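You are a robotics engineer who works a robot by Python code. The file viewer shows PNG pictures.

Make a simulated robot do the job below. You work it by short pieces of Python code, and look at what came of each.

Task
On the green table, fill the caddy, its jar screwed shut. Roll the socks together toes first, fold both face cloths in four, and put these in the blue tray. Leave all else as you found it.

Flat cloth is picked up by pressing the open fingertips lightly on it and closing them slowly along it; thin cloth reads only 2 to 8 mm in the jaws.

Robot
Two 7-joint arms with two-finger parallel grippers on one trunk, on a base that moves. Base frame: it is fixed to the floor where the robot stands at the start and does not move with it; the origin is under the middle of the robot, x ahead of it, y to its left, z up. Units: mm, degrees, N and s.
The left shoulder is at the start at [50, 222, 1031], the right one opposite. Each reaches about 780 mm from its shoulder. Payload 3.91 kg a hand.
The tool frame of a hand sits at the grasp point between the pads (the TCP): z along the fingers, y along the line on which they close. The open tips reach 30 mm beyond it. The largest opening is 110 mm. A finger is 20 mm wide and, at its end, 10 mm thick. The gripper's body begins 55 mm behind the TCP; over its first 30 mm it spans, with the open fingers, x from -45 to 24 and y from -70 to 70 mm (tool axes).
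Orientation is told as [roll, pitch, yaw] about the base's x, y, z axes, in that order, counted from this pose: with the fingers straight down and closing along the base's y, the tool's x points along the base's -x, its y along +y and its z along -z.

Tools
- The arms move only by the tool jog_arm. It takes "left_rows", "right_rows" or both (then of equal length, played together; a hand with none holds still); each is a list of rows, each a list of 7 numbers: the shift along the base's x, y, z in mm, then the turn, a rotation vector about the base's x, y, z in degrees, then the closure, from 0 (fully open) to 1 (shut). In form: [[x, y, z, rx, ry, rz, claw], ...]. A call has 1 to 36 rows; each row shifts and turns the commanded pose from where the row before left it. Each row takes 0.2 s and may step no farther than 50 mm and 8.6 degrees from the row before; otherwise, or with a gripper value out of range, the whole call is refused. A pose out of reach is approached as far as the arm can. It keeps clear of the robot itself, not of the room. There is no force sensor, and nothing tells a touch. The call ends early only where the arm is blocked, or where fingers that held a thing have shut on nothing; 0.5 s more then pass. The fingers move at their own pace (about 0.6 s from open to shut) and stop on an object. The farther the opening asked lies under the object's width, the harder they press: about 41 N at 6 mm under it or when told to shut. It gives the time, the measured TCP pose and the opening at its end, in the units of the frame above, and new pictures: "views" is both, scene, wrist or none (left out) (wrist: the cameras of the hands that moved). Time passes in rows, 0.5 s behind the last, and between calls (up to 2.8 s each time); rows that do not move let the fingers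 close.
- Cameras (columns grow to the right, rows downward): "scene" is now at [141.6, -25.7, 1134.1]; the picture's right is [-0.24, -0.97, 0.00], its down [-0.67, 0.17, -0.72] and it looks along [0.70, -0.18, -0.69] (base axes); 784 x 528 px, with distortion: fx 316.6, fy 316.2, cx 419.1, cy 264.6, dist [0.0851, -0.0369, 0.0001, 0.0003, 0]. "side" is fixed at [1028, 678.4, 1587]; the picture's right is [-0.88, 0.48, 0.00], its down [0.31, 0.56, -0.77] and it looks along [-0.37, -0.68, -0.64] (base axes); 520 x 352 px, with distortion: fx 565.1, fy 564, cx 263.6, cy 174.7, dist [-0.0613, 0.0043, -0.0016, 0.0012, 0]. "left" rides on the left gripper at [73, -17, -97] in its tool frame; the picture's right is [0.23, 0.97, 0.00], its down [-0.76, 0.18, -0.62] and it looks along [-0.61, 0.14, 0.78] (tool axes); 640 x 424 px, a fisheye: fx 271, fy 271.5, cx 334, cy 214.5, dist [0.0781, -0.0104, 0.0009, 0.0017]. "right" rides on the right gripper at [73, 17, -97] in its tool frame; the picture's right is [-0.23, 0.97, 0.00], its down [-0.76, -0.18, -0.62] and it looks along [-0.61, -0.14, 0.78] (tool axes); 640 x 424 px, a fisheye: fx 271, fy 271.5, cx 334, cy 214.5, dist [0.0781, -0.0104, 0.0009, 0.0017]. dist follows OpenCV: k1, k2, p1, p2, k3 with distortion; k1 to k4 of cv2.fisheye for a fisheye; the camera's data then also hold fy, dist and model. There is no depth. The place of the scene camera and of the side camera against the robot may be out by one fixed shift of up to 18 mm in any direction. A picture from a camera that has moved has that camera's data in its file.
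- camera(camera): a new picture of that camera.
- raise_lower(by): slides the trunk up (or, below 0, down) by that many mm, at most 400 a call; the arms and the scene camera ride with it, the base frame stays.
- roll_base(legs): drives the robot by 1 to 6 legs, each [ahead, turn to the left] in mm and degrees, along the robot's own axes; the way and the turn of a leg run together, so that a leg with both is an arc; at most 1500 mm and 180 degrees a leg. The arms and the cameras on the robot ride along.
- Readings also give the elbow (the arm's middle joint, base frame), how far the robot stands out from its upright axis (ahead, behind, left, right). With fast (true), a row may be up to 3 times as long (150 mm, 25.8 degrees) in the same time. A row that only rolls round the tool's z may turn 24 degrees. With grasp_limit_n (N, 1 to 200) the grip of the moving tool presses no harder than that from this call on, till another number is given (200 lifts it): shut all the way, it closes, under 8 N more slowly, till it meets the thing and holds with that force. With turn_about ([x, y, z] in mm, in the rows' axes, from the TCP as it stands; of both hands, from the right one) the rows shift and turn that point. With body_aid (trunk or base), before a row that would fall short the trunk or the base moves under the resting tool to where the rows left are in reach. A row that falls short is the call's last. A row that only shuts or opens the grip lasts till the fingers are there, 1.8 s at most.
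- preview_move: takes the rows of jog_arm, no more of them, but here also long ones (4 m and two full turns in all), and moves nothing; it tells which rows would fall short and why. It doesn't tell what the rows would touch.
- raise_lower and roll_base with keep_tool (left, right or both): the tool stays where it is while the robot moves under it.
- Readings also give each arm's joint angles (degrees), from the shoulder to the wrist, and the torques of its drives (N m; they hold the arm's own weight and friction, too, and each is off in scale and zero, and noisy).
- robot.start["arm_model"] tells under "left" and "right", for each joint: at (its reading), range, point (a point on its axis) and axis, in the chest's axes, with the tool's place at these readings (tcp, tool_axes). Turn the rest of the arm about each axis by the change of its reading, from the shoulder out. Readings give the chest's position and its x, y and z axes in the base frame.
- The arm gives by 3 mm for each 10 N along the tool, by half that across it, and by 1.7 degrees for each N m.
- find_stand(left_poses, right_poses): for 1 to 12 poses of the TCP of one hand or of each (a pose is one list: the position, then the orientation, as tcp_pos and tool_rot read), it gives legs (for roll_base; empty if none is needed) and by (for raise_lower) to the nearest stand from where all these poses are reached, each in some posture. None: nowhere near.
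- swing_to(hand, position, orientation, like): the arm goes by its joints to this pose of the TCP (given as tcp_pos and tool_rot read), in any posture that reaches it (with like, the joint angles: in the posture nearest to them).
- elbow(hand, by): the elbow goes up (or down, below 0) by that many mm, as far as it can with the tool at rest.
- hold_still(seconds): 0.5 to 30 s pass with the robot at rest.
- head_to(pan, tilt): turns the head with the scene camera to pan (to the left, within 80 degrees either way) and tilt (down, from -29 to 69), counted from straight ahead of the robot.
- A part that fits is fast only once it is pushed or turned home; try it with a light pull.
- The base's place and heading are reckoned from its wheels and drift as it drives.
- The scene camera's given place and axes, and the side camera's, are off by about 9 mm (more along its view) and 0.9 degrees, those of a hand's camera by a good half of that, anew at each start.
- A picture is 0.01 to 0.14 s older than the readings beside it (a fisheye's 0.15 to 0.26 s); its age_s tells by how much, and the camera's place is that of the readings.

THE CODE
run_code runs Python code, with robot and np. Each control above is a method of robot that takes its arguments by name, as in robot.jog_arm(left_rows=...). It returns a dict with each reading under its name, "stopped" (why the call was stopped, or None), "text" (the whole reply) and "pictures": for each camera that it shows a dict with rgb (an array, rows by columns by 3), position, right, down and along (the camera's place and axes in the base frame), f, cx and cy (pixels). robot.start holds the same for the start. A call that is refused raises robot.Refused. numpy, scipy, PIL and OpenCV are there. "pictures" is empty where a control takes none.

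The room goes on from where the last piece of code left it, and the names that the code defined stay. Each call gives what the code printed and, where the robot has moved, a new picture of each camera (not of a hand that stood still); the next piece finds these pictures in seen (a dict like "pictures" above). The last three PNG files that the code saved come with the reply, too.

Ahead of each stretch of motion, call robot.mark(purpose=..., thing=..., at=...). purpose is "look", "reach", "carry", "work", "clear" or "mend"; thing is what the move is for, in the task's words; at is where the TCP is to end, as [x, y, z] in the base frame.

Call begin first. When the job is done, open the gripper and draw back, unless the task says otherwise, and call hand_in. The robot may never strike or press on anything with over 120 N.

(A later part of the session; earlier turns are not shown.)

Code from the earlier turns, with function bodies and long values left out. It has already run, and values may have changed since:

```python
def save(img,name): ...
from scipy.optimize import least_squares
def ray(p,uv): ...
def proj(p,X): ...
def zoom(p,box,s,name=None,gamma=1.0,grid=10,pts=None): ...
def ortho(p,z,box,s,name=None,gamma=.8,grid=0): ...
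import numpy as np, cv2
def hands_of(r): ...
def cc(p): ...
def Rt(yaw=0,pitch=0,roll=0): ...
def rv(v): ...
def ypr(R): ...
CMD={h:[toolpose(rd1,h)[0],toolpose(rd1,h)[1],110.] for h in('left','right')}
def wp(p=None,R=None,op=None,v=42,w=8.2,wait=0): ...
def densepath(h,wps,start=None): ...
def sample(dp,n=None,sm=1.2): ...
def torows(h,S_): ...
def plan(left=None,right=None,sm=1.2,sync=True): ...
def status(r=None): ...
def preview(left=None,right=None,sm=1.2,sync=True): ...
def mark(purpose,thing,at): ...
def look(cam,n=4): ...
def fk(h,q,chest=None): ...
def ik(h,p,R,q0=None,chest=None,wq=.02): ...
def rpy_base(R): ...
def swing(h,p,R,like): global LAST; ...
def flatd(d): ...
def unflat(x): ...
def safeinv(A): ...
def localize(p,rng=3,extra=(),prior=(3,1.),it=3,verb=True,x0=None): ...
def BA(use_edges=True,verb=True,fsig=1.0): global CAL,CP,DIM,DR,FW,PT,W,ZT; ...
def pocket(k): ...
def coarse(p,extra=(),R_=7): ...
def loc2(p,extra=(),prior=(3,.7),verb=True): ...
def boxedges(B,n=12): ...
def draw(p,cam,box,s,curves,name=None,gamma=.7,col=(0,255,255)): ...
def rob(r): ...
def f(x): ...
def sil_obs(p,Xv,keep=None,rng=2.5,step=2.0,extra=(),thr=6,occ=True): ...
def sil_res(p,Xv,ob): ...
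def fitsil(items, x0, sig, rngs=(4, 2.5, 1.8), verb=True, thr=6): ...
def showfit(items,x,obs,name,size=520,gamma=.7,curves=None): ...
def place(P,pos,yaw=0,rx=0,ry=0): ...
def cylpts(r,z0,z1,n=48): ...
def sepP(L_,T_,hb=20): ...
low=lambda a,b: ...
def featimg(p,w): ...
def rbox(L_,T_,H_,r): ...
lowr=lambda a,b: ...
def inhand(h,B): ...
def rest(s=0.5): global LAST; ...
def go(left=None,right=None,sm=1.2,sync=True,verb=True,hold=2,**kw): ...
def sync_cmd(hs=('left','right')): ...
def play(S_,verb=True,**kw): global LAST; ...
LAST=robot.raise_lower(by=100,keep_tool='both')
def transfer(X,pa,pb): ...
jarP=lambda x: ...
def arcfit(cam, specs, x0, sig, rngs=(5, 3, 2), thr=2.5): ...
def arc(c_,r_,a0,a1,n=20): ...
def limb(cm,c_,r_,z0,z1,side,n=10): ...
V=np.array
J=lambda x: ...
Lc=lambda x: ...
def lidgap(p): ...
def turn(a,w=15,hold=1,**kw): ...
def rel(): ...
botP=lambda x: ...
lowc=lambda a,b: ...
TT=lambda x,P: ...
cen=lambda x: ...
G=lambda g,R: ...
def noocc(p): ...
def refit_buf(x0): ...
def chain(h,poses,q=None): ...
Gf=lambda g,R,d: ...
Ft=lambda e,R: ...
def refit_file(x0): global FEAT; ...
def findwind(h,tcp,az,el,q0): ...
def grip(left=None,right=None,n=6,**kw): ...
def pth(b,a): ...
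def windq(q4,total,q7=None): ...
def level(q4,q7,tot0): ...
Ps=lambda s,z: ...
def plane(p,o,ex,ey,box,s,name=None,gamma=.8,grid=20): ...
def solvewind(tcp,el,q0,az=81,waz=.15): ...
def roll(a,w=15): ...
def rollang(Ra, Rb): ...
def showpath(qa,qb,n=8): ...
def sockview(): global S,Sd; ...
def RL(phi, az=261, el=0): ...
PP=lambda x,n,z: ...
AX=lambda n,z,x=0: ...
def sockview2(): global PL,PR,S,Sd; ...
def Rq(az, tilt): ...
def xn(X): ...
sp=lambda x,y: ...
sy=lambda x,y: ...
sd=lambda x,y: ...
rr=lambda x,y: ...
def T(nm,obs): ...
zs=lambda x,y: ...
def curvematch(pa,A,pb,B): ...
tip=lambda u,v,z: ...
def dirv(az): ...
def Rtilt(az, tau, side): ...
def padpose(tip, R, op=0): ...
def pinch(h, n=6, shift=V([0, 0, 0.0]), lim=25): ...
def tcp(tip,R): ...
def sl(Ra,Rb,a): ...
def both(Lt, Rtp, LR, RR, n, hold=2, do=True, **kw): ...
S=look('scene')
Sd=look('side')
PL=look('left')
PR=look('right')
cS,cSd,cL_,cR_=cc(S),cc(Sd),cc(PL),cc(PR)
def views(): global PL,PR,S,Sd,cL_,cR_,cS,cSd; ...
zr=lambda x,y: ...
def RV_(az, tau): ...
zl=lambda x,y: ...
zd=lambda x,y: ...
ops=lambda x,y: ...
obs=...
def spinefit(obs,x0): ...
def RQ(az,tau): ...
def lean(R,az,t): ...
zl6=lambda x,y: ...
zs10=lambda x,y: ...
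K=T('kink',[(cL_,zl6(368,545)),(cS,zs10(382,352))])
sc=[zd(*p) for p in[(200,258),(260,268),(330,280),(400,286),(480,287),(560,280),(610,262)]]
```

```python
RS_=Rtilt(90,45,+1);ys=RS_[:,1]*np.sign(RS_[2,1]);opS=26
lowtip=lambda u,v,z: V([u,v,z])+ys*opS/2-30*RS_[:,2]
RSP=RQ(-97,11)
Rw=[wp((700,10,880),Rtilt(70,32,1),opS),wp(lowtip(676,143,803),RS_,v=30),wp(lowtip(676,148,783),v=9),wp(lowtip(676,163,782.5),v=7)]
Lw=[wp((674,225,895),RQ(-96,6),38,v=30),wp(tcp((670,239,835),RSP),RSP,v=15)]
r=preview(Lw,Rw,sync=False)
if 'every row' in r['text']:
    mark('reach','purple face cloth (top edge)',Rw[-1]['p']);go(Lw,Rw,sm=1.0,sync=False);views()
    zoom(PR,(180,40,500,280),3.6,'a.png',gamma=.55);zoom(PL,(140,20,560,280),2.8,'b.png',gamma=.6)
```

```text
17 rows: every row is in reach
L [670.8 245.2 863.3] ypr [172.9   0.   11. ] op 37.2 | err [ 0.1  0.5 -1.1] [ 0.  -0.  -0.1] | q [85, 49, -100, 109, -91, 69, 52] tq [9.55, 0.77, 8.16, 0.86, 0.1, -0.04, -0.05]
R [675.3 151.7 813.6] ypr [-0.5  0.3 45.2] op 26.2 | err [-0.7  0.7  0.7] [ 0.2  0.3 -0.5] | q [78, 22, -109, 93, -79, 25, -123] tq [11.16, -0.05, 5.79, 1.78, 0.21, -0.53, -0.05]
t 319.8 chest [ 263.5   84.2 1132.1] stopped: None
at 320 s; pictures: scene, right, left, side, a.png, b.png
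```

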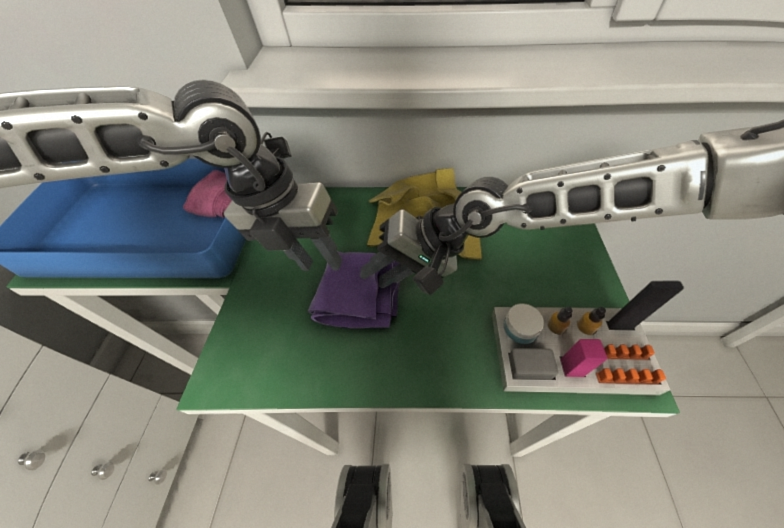

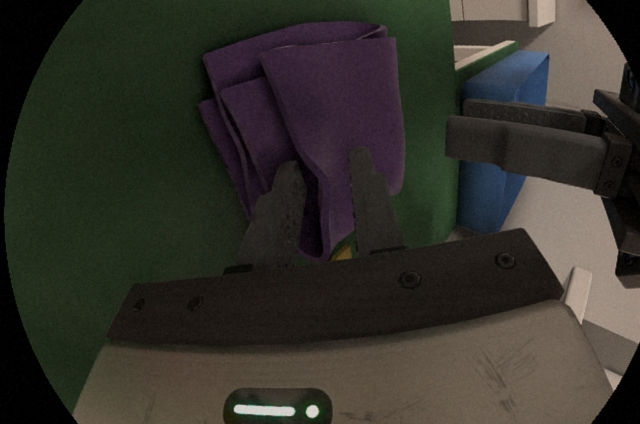

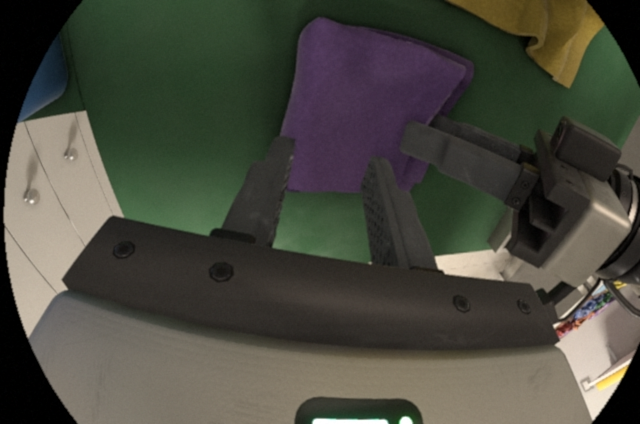

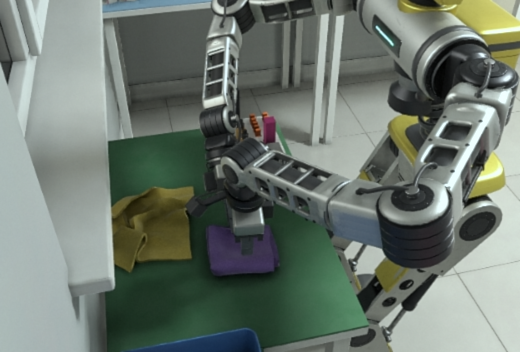

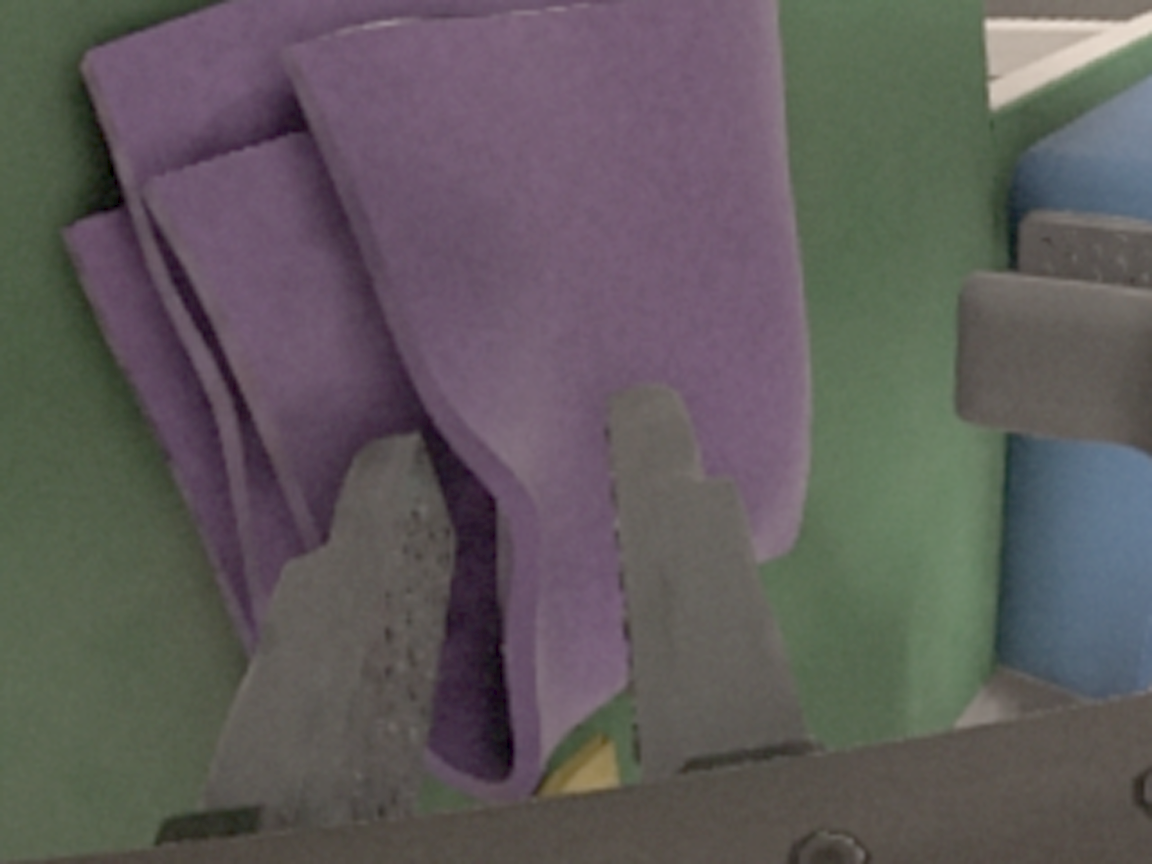

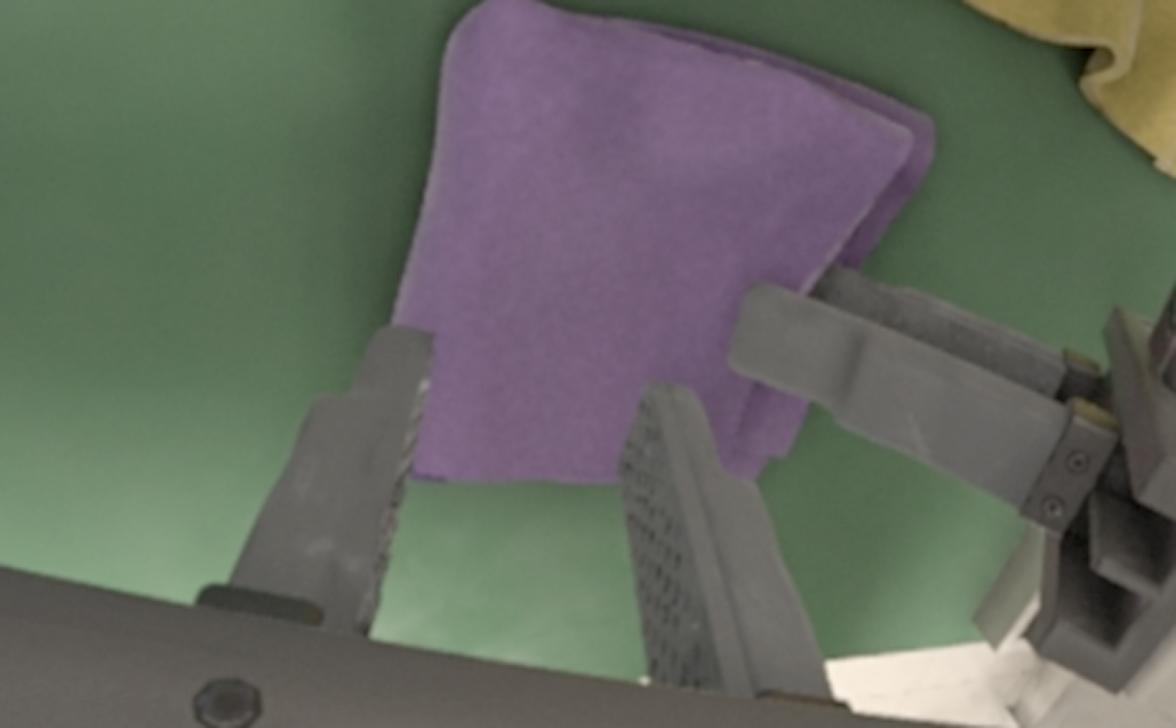

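```python
p0=CMD['right'][0].copy()
mark('work','purple face cloth (pinch the top edge)',p0+[0,11,4])
go(right=[wp(p0+[0,2,4.5],v=4),wp(p0+[0,11,4],v=5)],sm=.5,hold=0,verb=False)
go(right=[wp(op=0)],sm=.01,hold=0,grasp_limit_n=20);views()
zoom(PR,(180,20,500,260),3.6,'a.png',gamma=.55);save(ortho(cS,770,(560,800,60,320),3.5,grid=20,gamma=.6),'b.png')
```

```text
L [670.8 245.2 863.3] ypr [172.9   0.   11. ] op 37.2 | err [ 0.1  0.5 -1.1] [ 0.  -0.  -0.1] | q [85, 49, -100, 109, -90, 69, 52] tq [9.52, 0.49, 8.2, 1.03, 0.12, -0.03, -0.07]
R [675.3 162.6 817.4] ypr [-0.5  0.2 45.2] op 2.7 | err [-0.7  0.7  0.5] [ 0.2  0.2 -0.5] | q [78, 20, -109, 92, -79, 25, -121] tq [11.46, 0.03, 5.77, 1.75, 0.2, -0.56, -0.06]
t 322.3 chest [ 263.5   84.2 1132.1] stopped: None
at 322 s; pictures: scene, right, side, a.png, b.png
```

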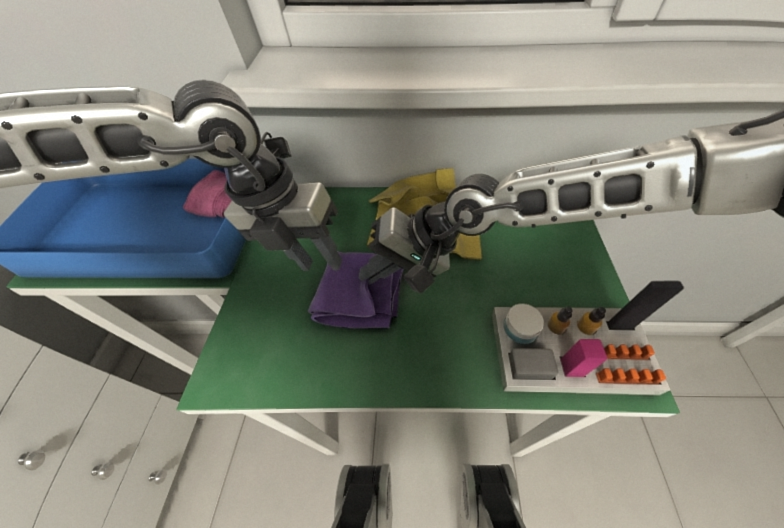

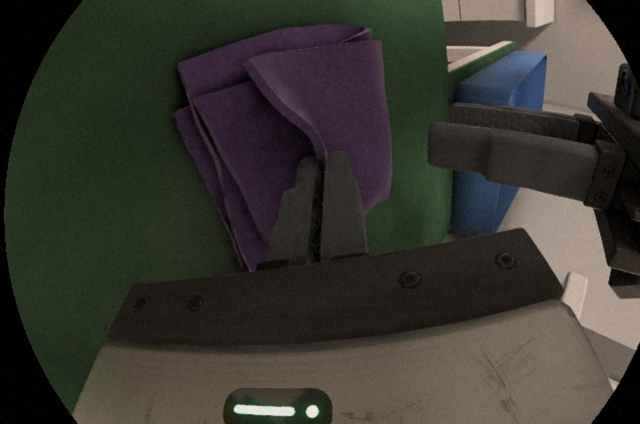

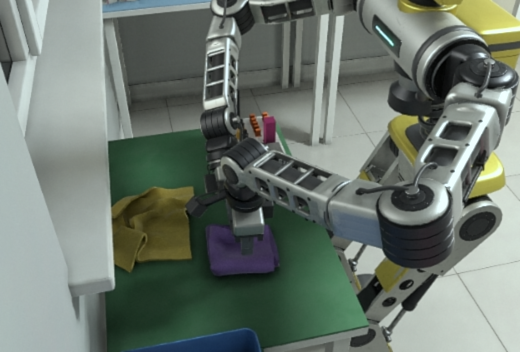

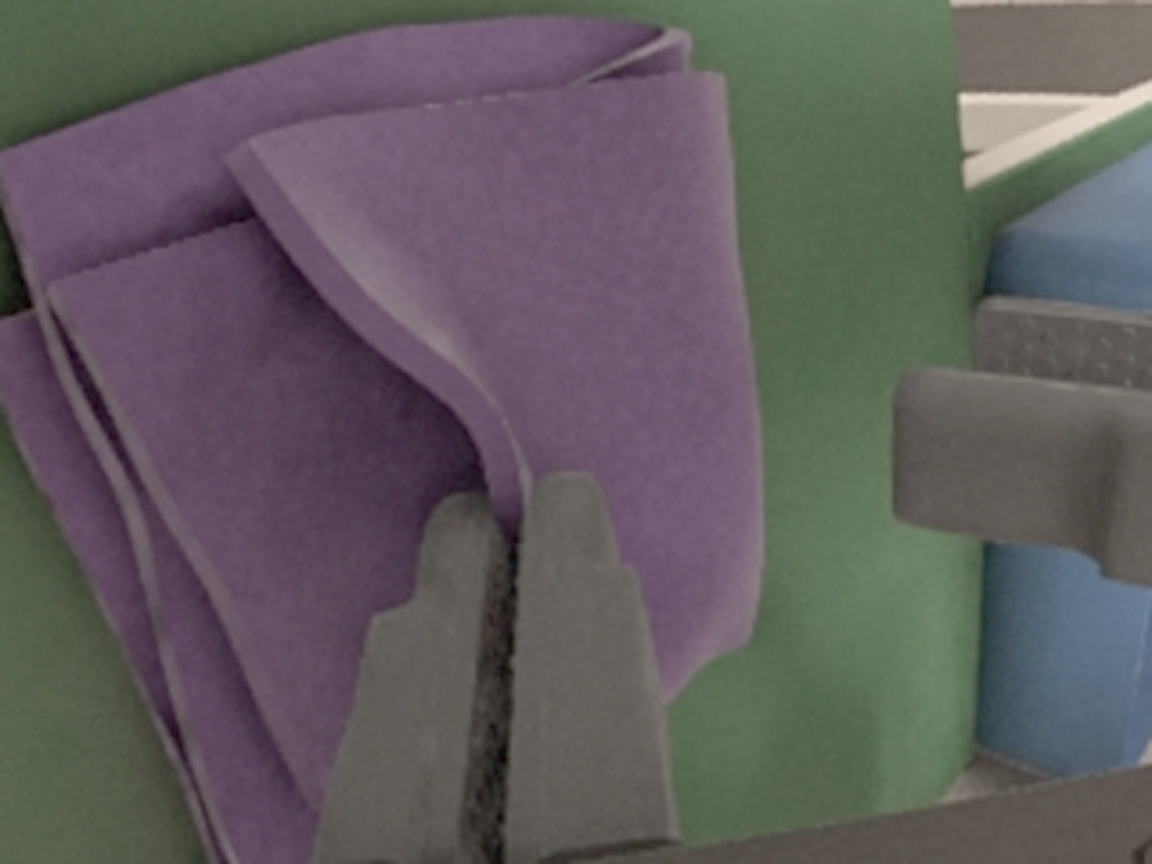

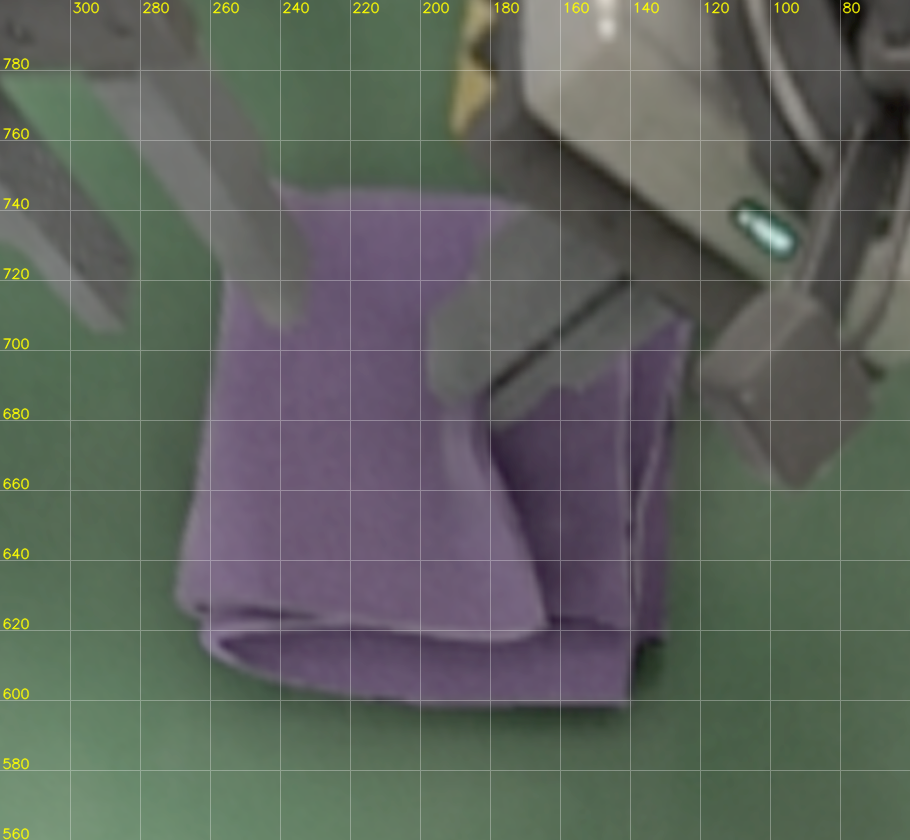

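```python
p0=CMD['right'][0].copy()
mark('work','purple face cloth (square the top layer)',p0+[-2,-36,-3])
go(right=[wp(p0+[-1,-18,1],v=7),wp(p0+[-2,-36,-3],v=7)],sm=.8);views()
zoom(PR,(130,0,500,280),3.1,'a.png',gamma=.55);save(ortho(cS,770,(560,800,60,320),3.5,grid=20,gamma=.6),'b.png');zoom(PL,(140,0,560,260),2.8,'c.png',gamma=.6);
```

```text
L [670.8 245.2 863.2] ypr [172.9   0.   11. ] op 37.2 | err [ 0.1  0.5 -1.2] [ 0.  -0.  -0.1] | q [85, 49, -100, 109, -90, 69, 52] tq [9.79, 0.34, 8.2, 1.06, 0.11, -0.02, -0.05]
R [672.8 126.4 814.6] ypr [-0.5  0.2 45.2] op 2.7 | err [-1.2  0.4  0.7] [ 0.2  0.2 -0.5] | q [77, 27, -108, 96, -78, 26, -126] tq [11.58, -0.39, 5.55, 1.87, 0.21, -0.52, -0.02]
t 324.2 chest [ 263.5   84.2 1132.1] stopped: None
at 324 s; pictures: scene, right, side, a.png, b.png, c.png
```

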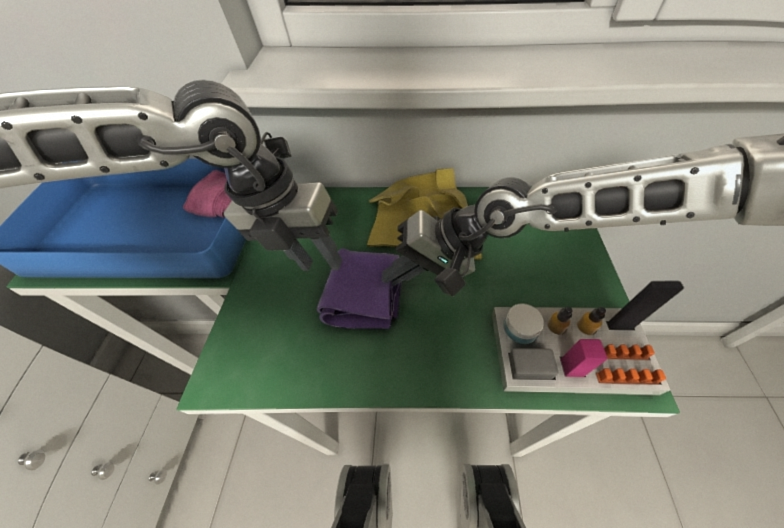

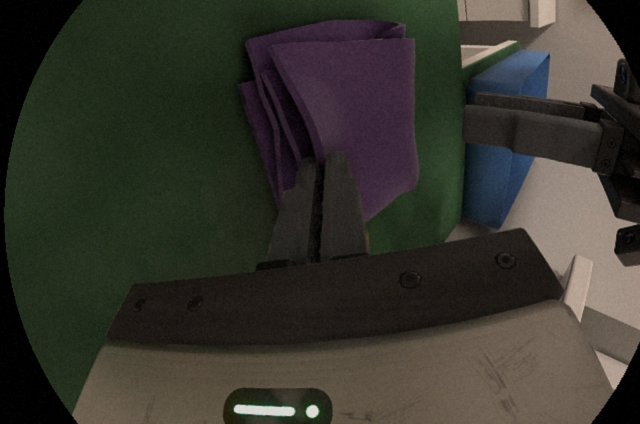

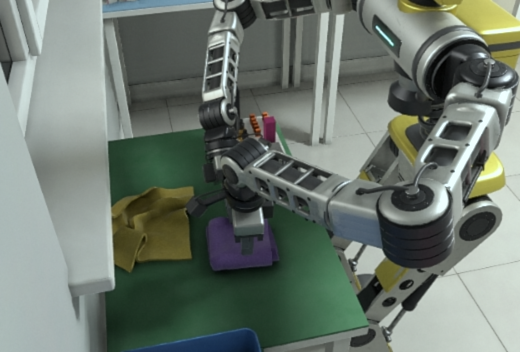

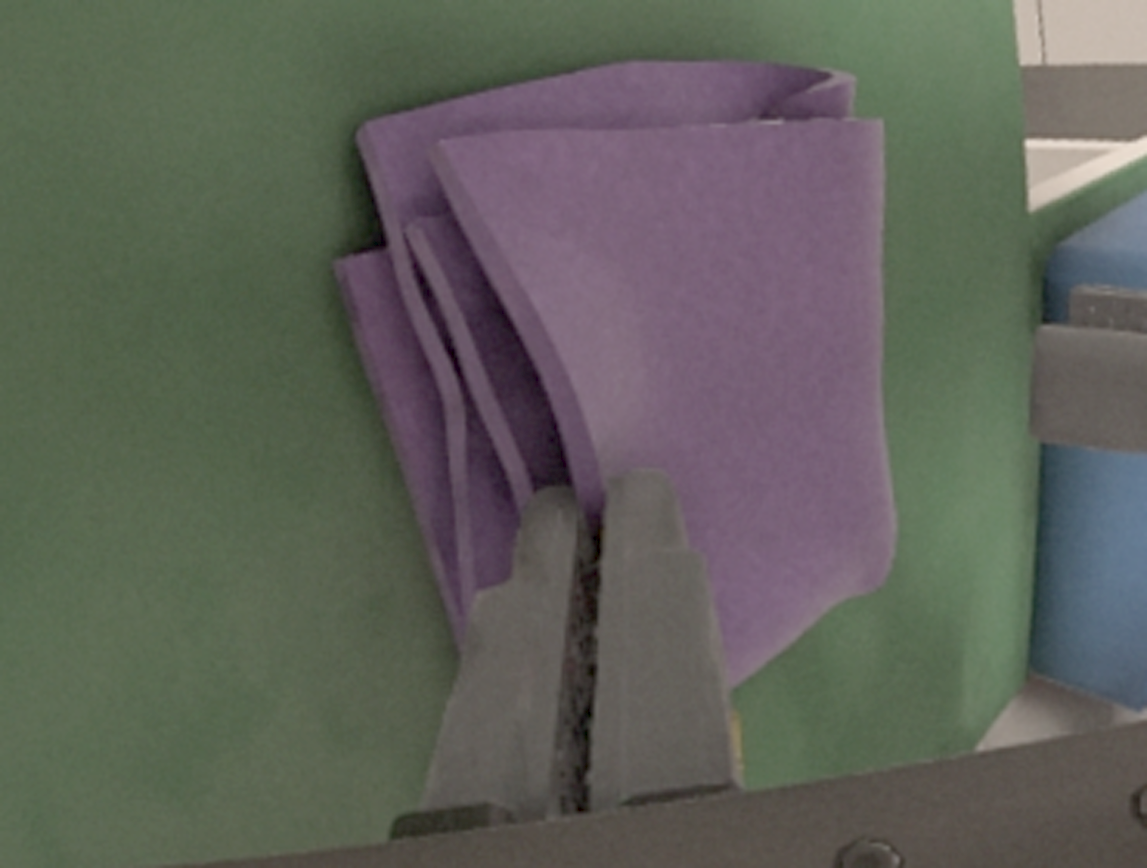

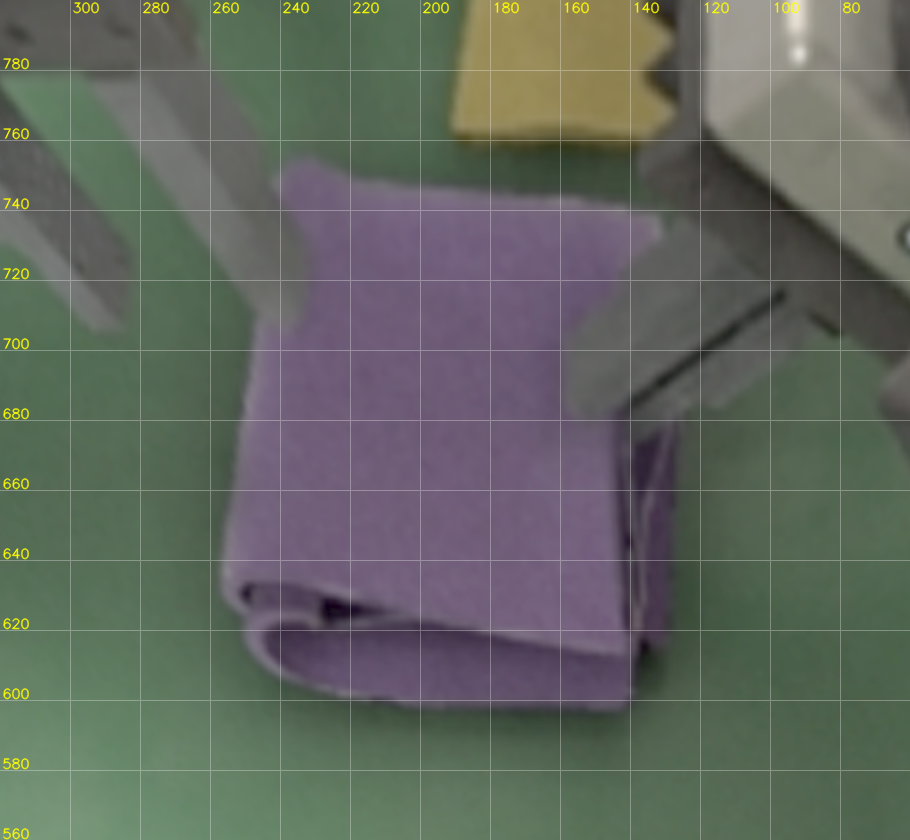

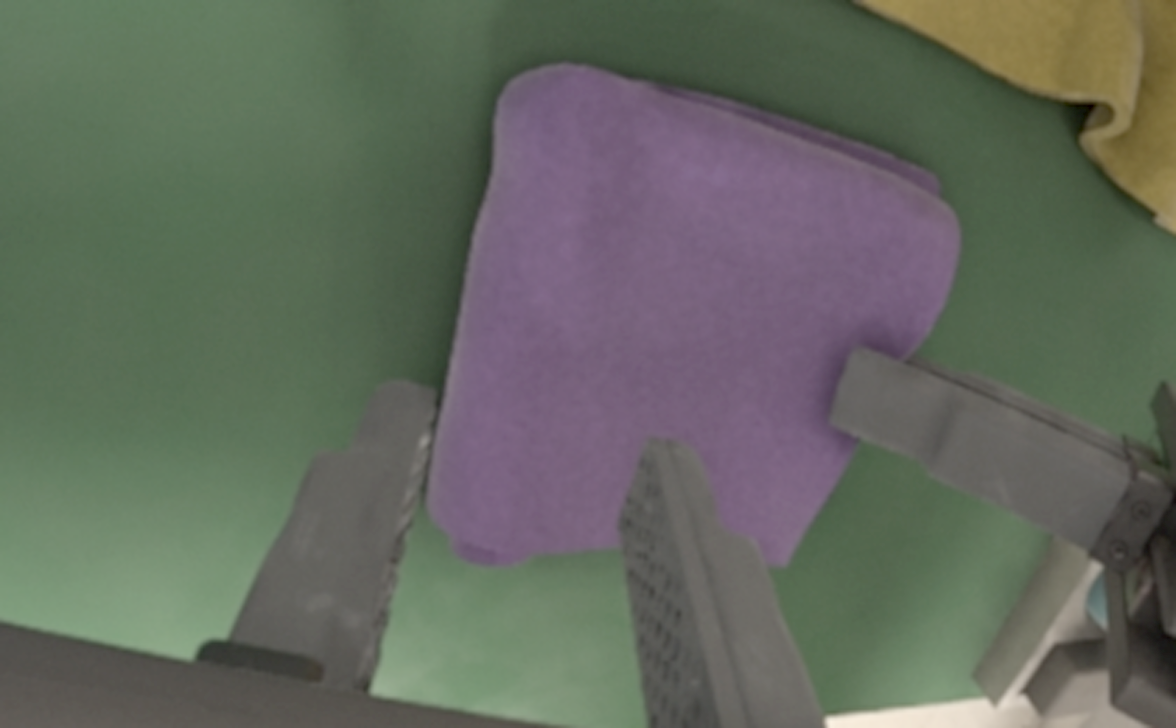

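```python
RSP=RQ(-97,11);ysp=RSP[:,1]*np.sign(RSP[2,1]);print(ysp)
gs=tcp((672,238.5,769.3),RSP)
mark('reach','purple face cloth (spine)',gs)
go(left=[wp(gs+[0,0,36],op=41,v=20),wp(gs+[0,0,10],v=9),wp(gs,v=5)],sm=.7,hold=1);views()
zoom(PR,(130,0,500,280),3.1,'a.png',gamma=.55);save(ortho(cS,770,(560,800,60,320),3.5,grid=20,gamma=.6),'b.png');zoom(PL,(140,0,560,260),2.8,'c.png',gamma=.6);
```

```text
[-0.12 -0.97  0.19]
L [673.9 243.2 799.7] ypr [172.9   0.2  11.5] op 40.7 | err [ 1.2 -1.   1. ] [-0.5 -0.1 -0.1] | q [79, 46, -104, 104, -96, 62, 50] tq [7.89, 1.67, 4.99, 0.29, -0.33, 0.58, -0.06]
R [672.9 127.1 814.4] ypr [-0.5  0.2 45.3] op 2.7 | err [-1.1  1.1  0.5] [ 0.3  0.2 -0.5] | q [77, 27, -108, 96, -78, 26, -126] tq [11.07, 0.44, 5.57, 1.76, 0.24, -0.3, -0.08]
t 326.2 chest [ 263.4   84.2 1131.7] stopped: None
at 326 s; pictures: scene, left, side, a.png, b.png, c.png
```

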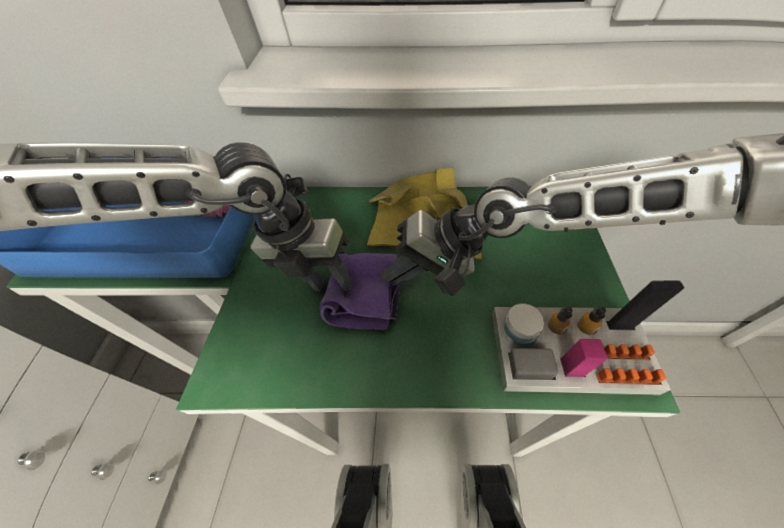

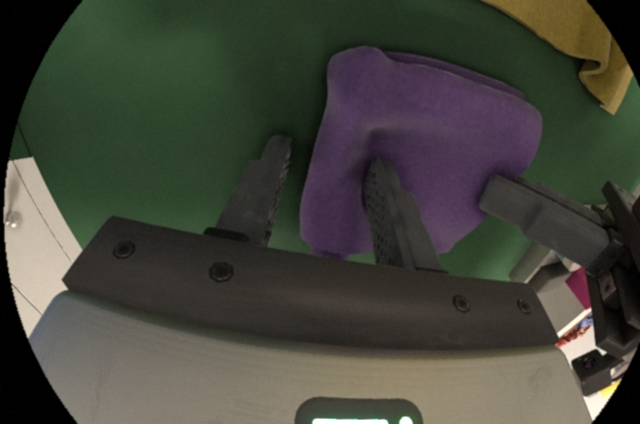

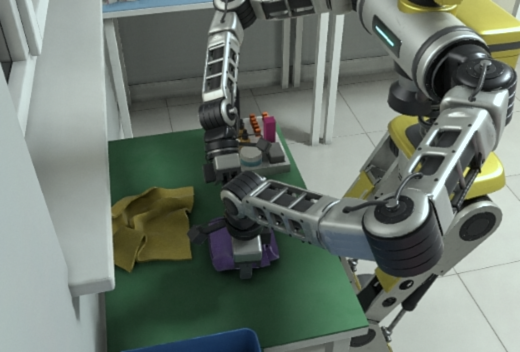

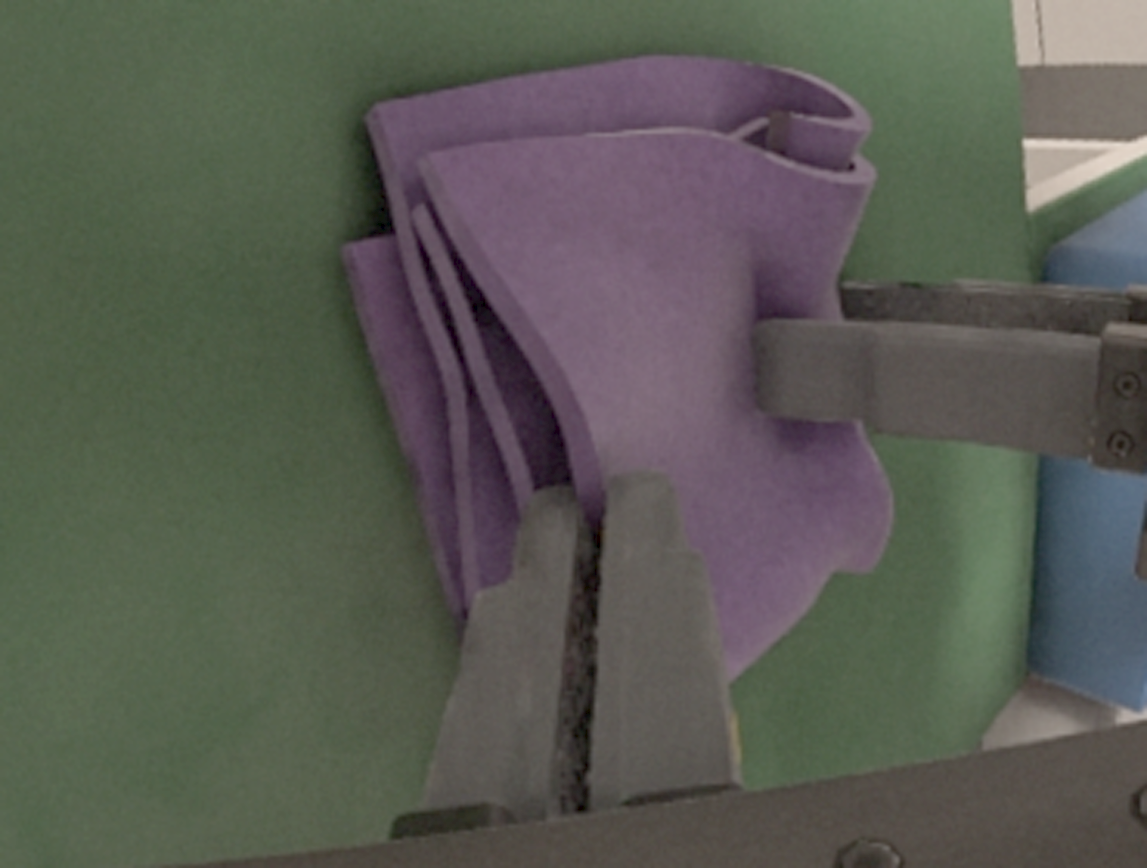

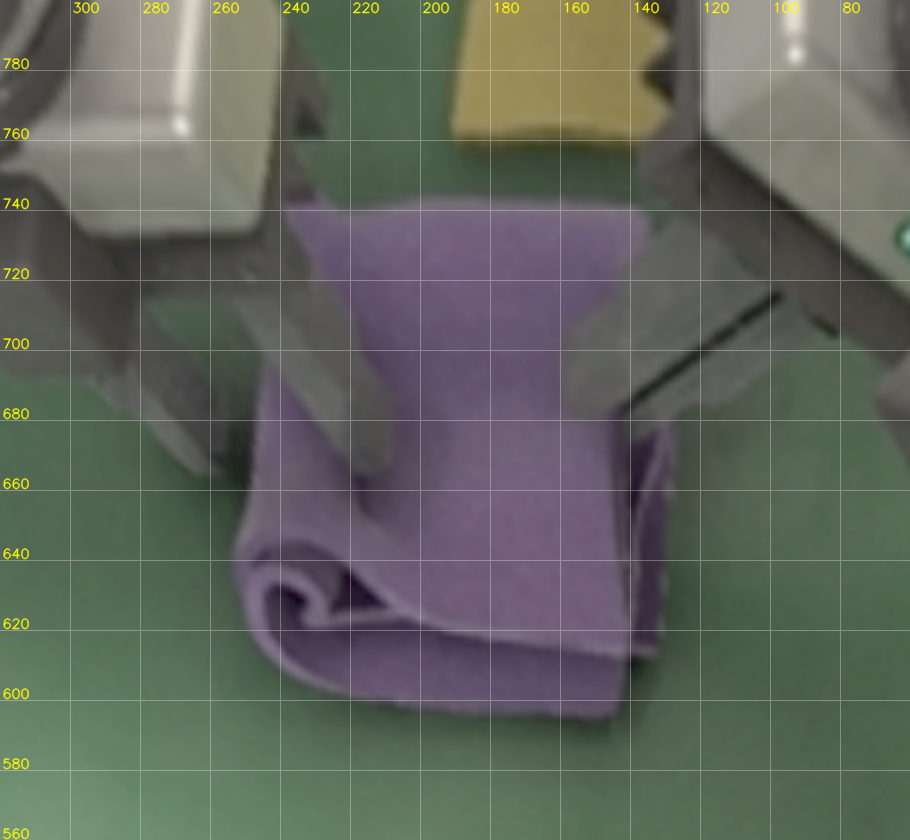

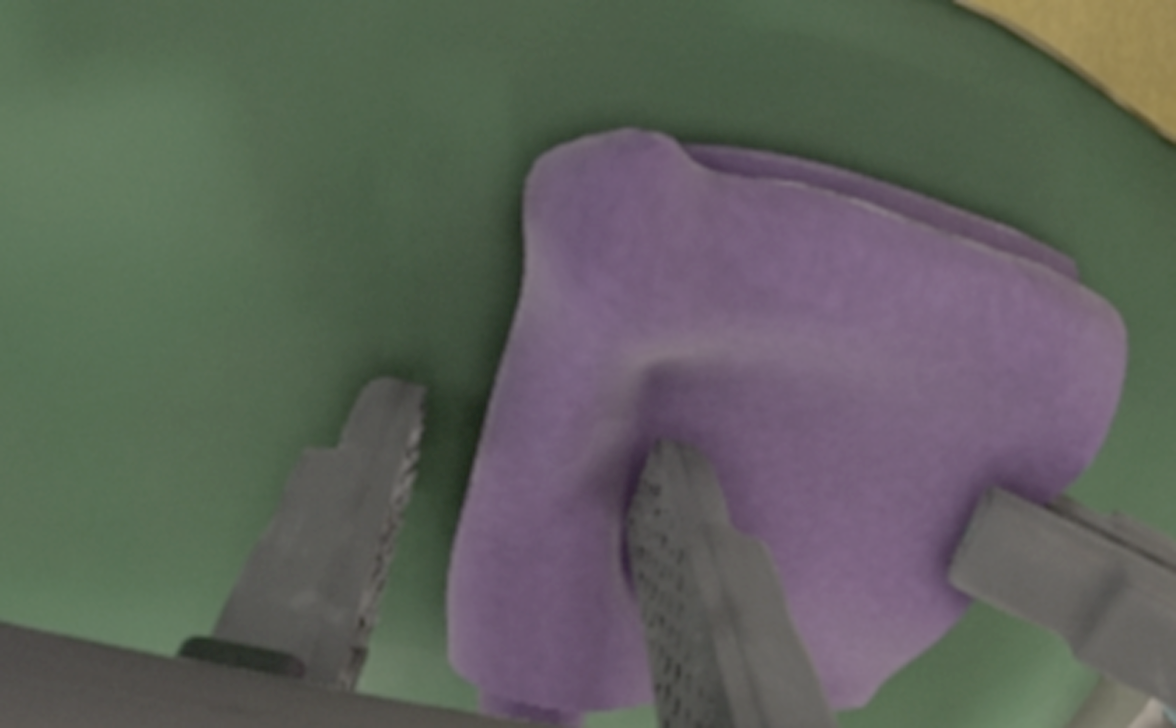

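```python
mark('work','purple face cloth (pinch the spine)',gs+15*ysp)
pinch('left',6,V([15*ysp[0],15*ysp[1],1.8]),lim=20);rest();print(LAST['left_opening'])
p0=CMD['right'][0].copy()
if LAST['left_opening']>5:
    mark('clear','purple face cloth (right hand lets go)',(720,10,880))
    go(right=[wp(p0+[0,-2,2]+2*ys,op=12,v=3),wp(p0+[0,-22,6]+4*ys,op=18,v=9),wp((700,40,865),Rtilt(70,35,1),26,v=30)],sm=.7)
views()
zoom(PR,(130,0,500,280),3.1,'a.png',gamma=.55);save(ortho(cS,770,(560,800,60,320),3.5,grid=20,gamma=.6),'b.png');zoom(PL,(140,0,560,260),2.8,'c.png',gamma=.6);
```

```text
10.6
L [671.6 230.  801.1] ypr [173.1   0.3  11.2] op 10.3 | err [0.7 0.5 0.6] [-0.2 -0.3  0.1] | q [79, 44, -104, 104, -97, 62, 53] tq [8.4, 1.0, 5.89, 1.85, 0.12, 0.16, -0.09]
R [698.9  39.9 865.6] ypr [-20.6   0.2  35.3] op 25.8 | err [-1.1 -0.1  0.6] [ 0.4  0.1 -0.6] | q [94, 38, -118, 109, -98, 30, -86] tq [10.94, -0.45, 5.75, 0.6, 0.13, -0.48, -0.1]
t 330.4 chest [ 263.3   84.3 1135.4] stopped: None
at 330 s; pictures: scene, right, left, side, a.png, b.png, c.png
```

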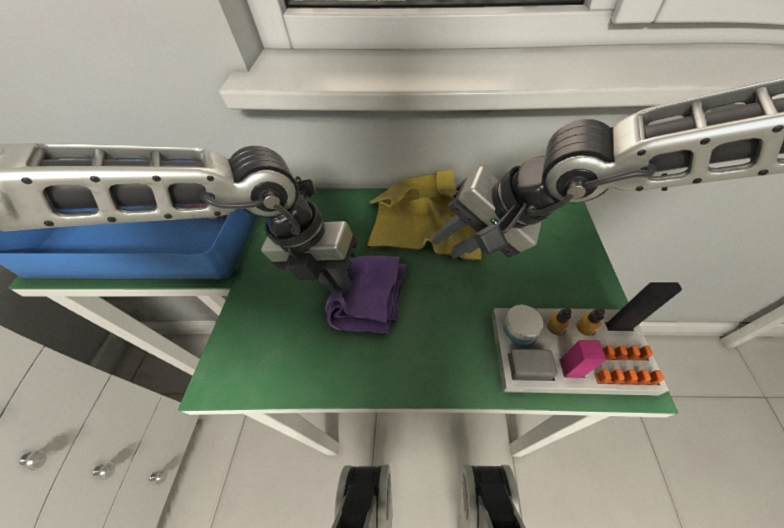

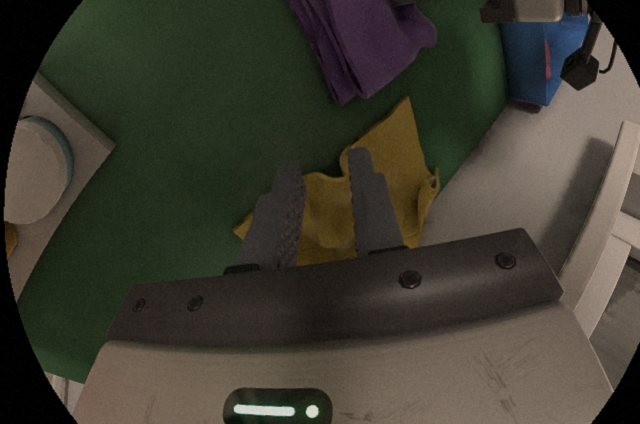

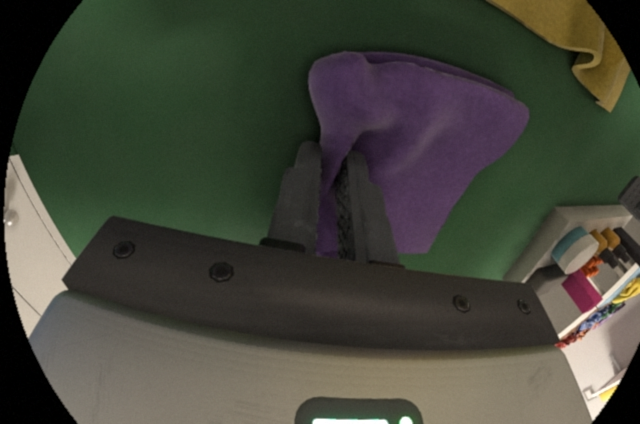

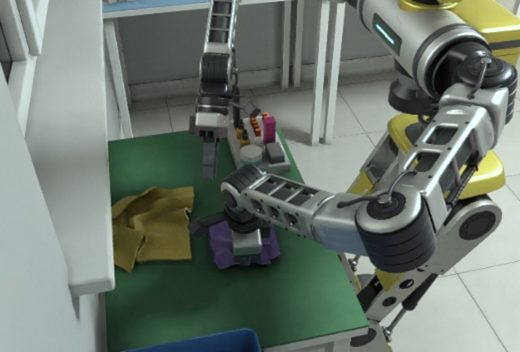

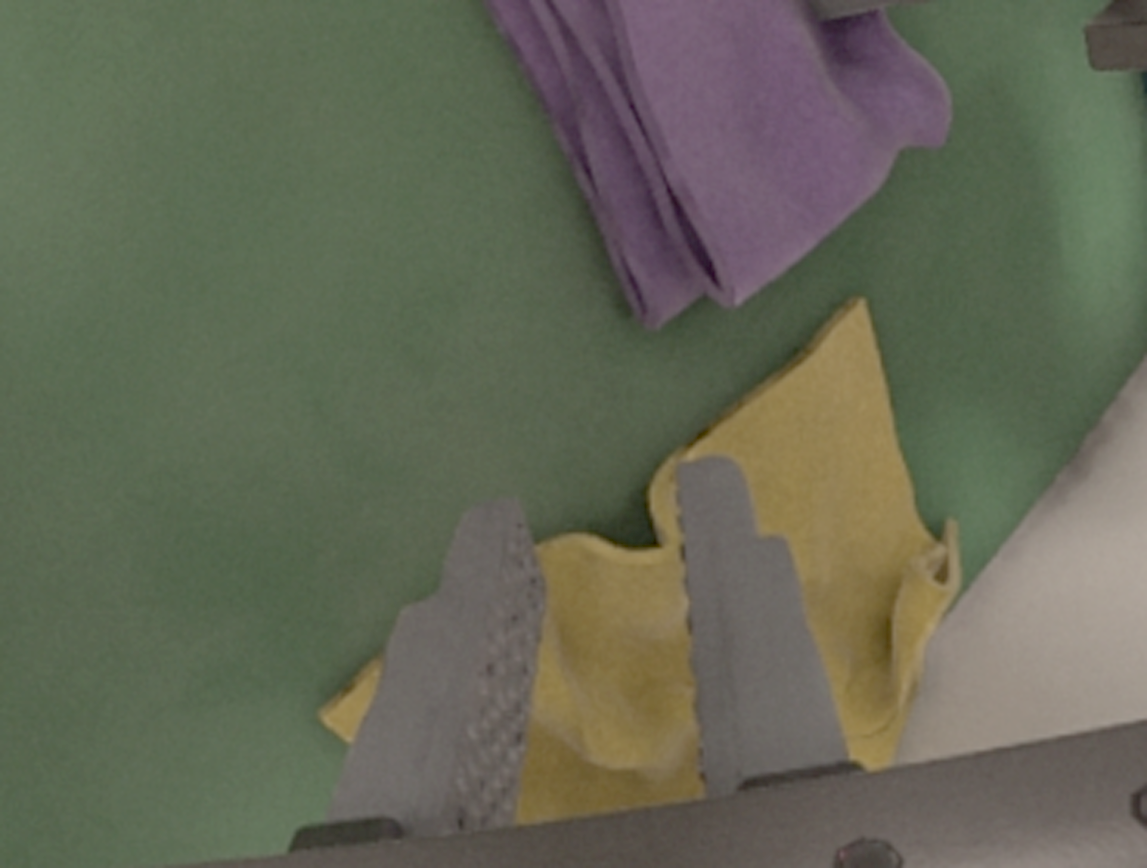

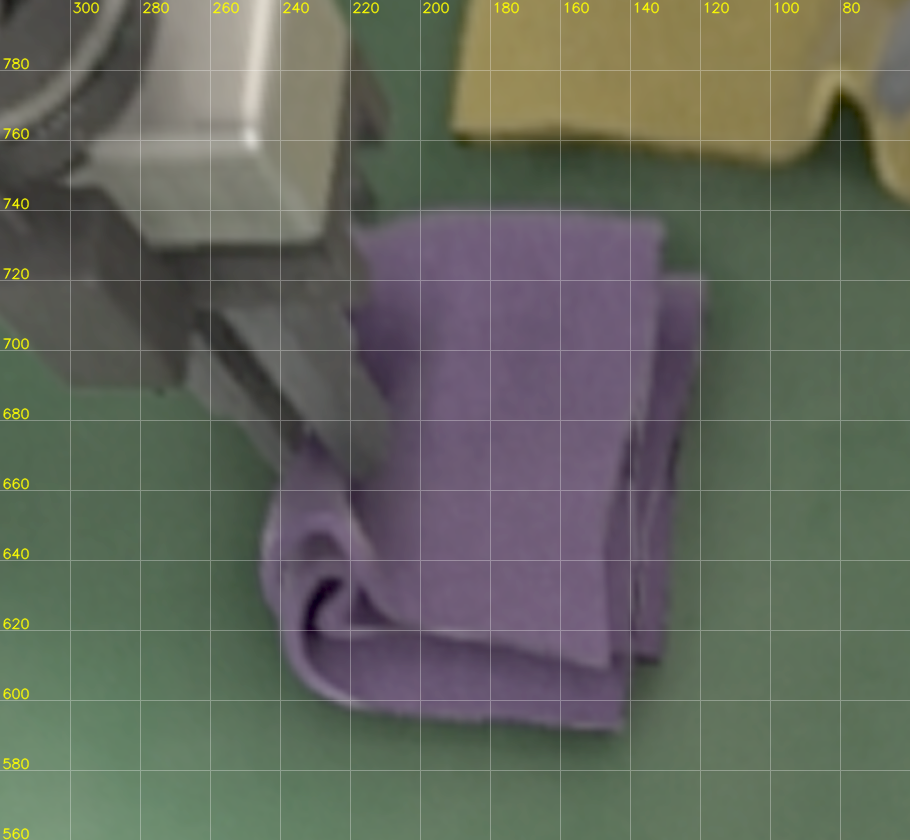

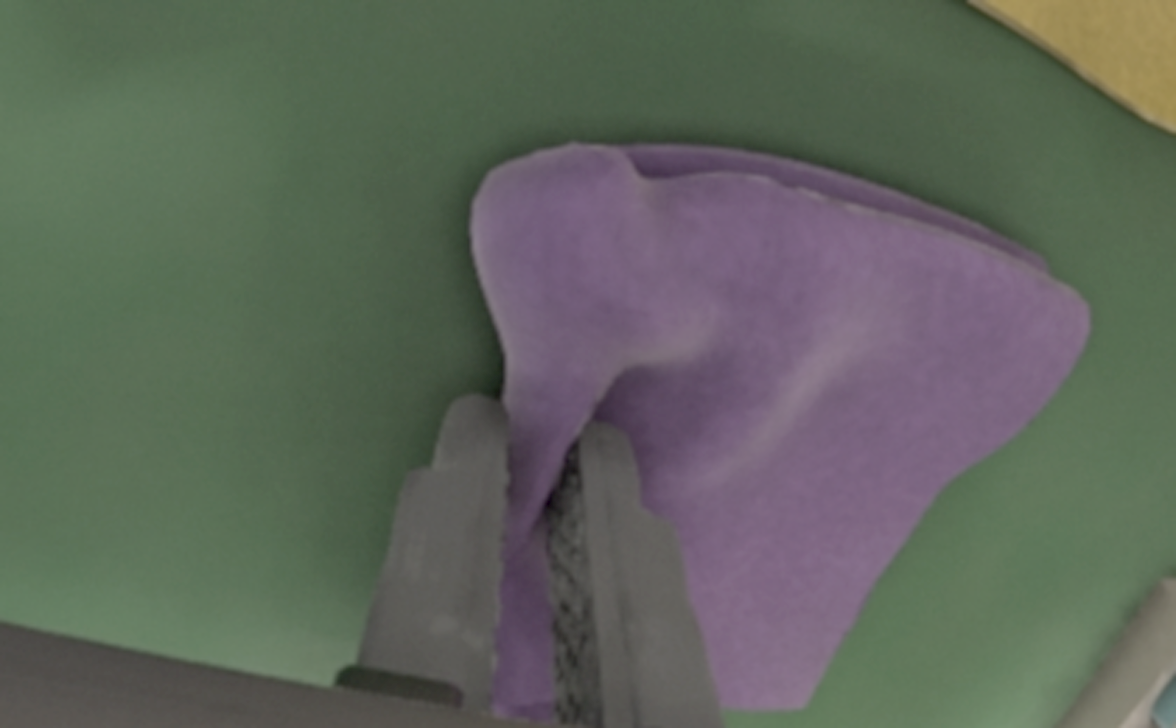

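```python
Lt=[(673,236,815),(680,300,900),(730,500,945),(790,690,915)]
LR=[RQ(-97,13),RQ(-85,16),RQ(-40,20),RQ(0,24)]
mark('carry','purple face cloth to the blue tray',tcp((765,693,776),RQ(0,14)))
both(Lt,None,LR,None,24,hold=3);views()
zoom(S,(0,40,260,290),4,'a.png',gamma=.7);zoom(PL,(100,0,560,280),2.6,'b.png',gamma=.7);
```

```text
[(31, np.float64(7.1))] every row is in reach
L [777.7 690.4 941.4] ypr [-89.9   0.3  24.2] op 9.1 | err [-0.1  0.4 -1. ] [ 0.3 -0.2  0.1] | q [90, 70, -94, 52, -79, 63, 70] tq [8.46, 0.8, 7.47, -0.15, 0.1, -0.36, 0.15]
R [699.1  40.4 865.5] ypr [-20.5   0.2  35.3] op 25.8 | err [-0.9  0.4  0.5] [ 0.4  0.1 -0.5] | q [95, 37, -118, 109, -98, 30, -86] tq [10.82, 0.32, 5.51, 0.8, 0.05, -0.54, -0.08]
t 335.9 chest [ 263.5   84.2 1134. ] stopped: None
at 337 s; pictures: scene, left, side, a.png, b.png
```

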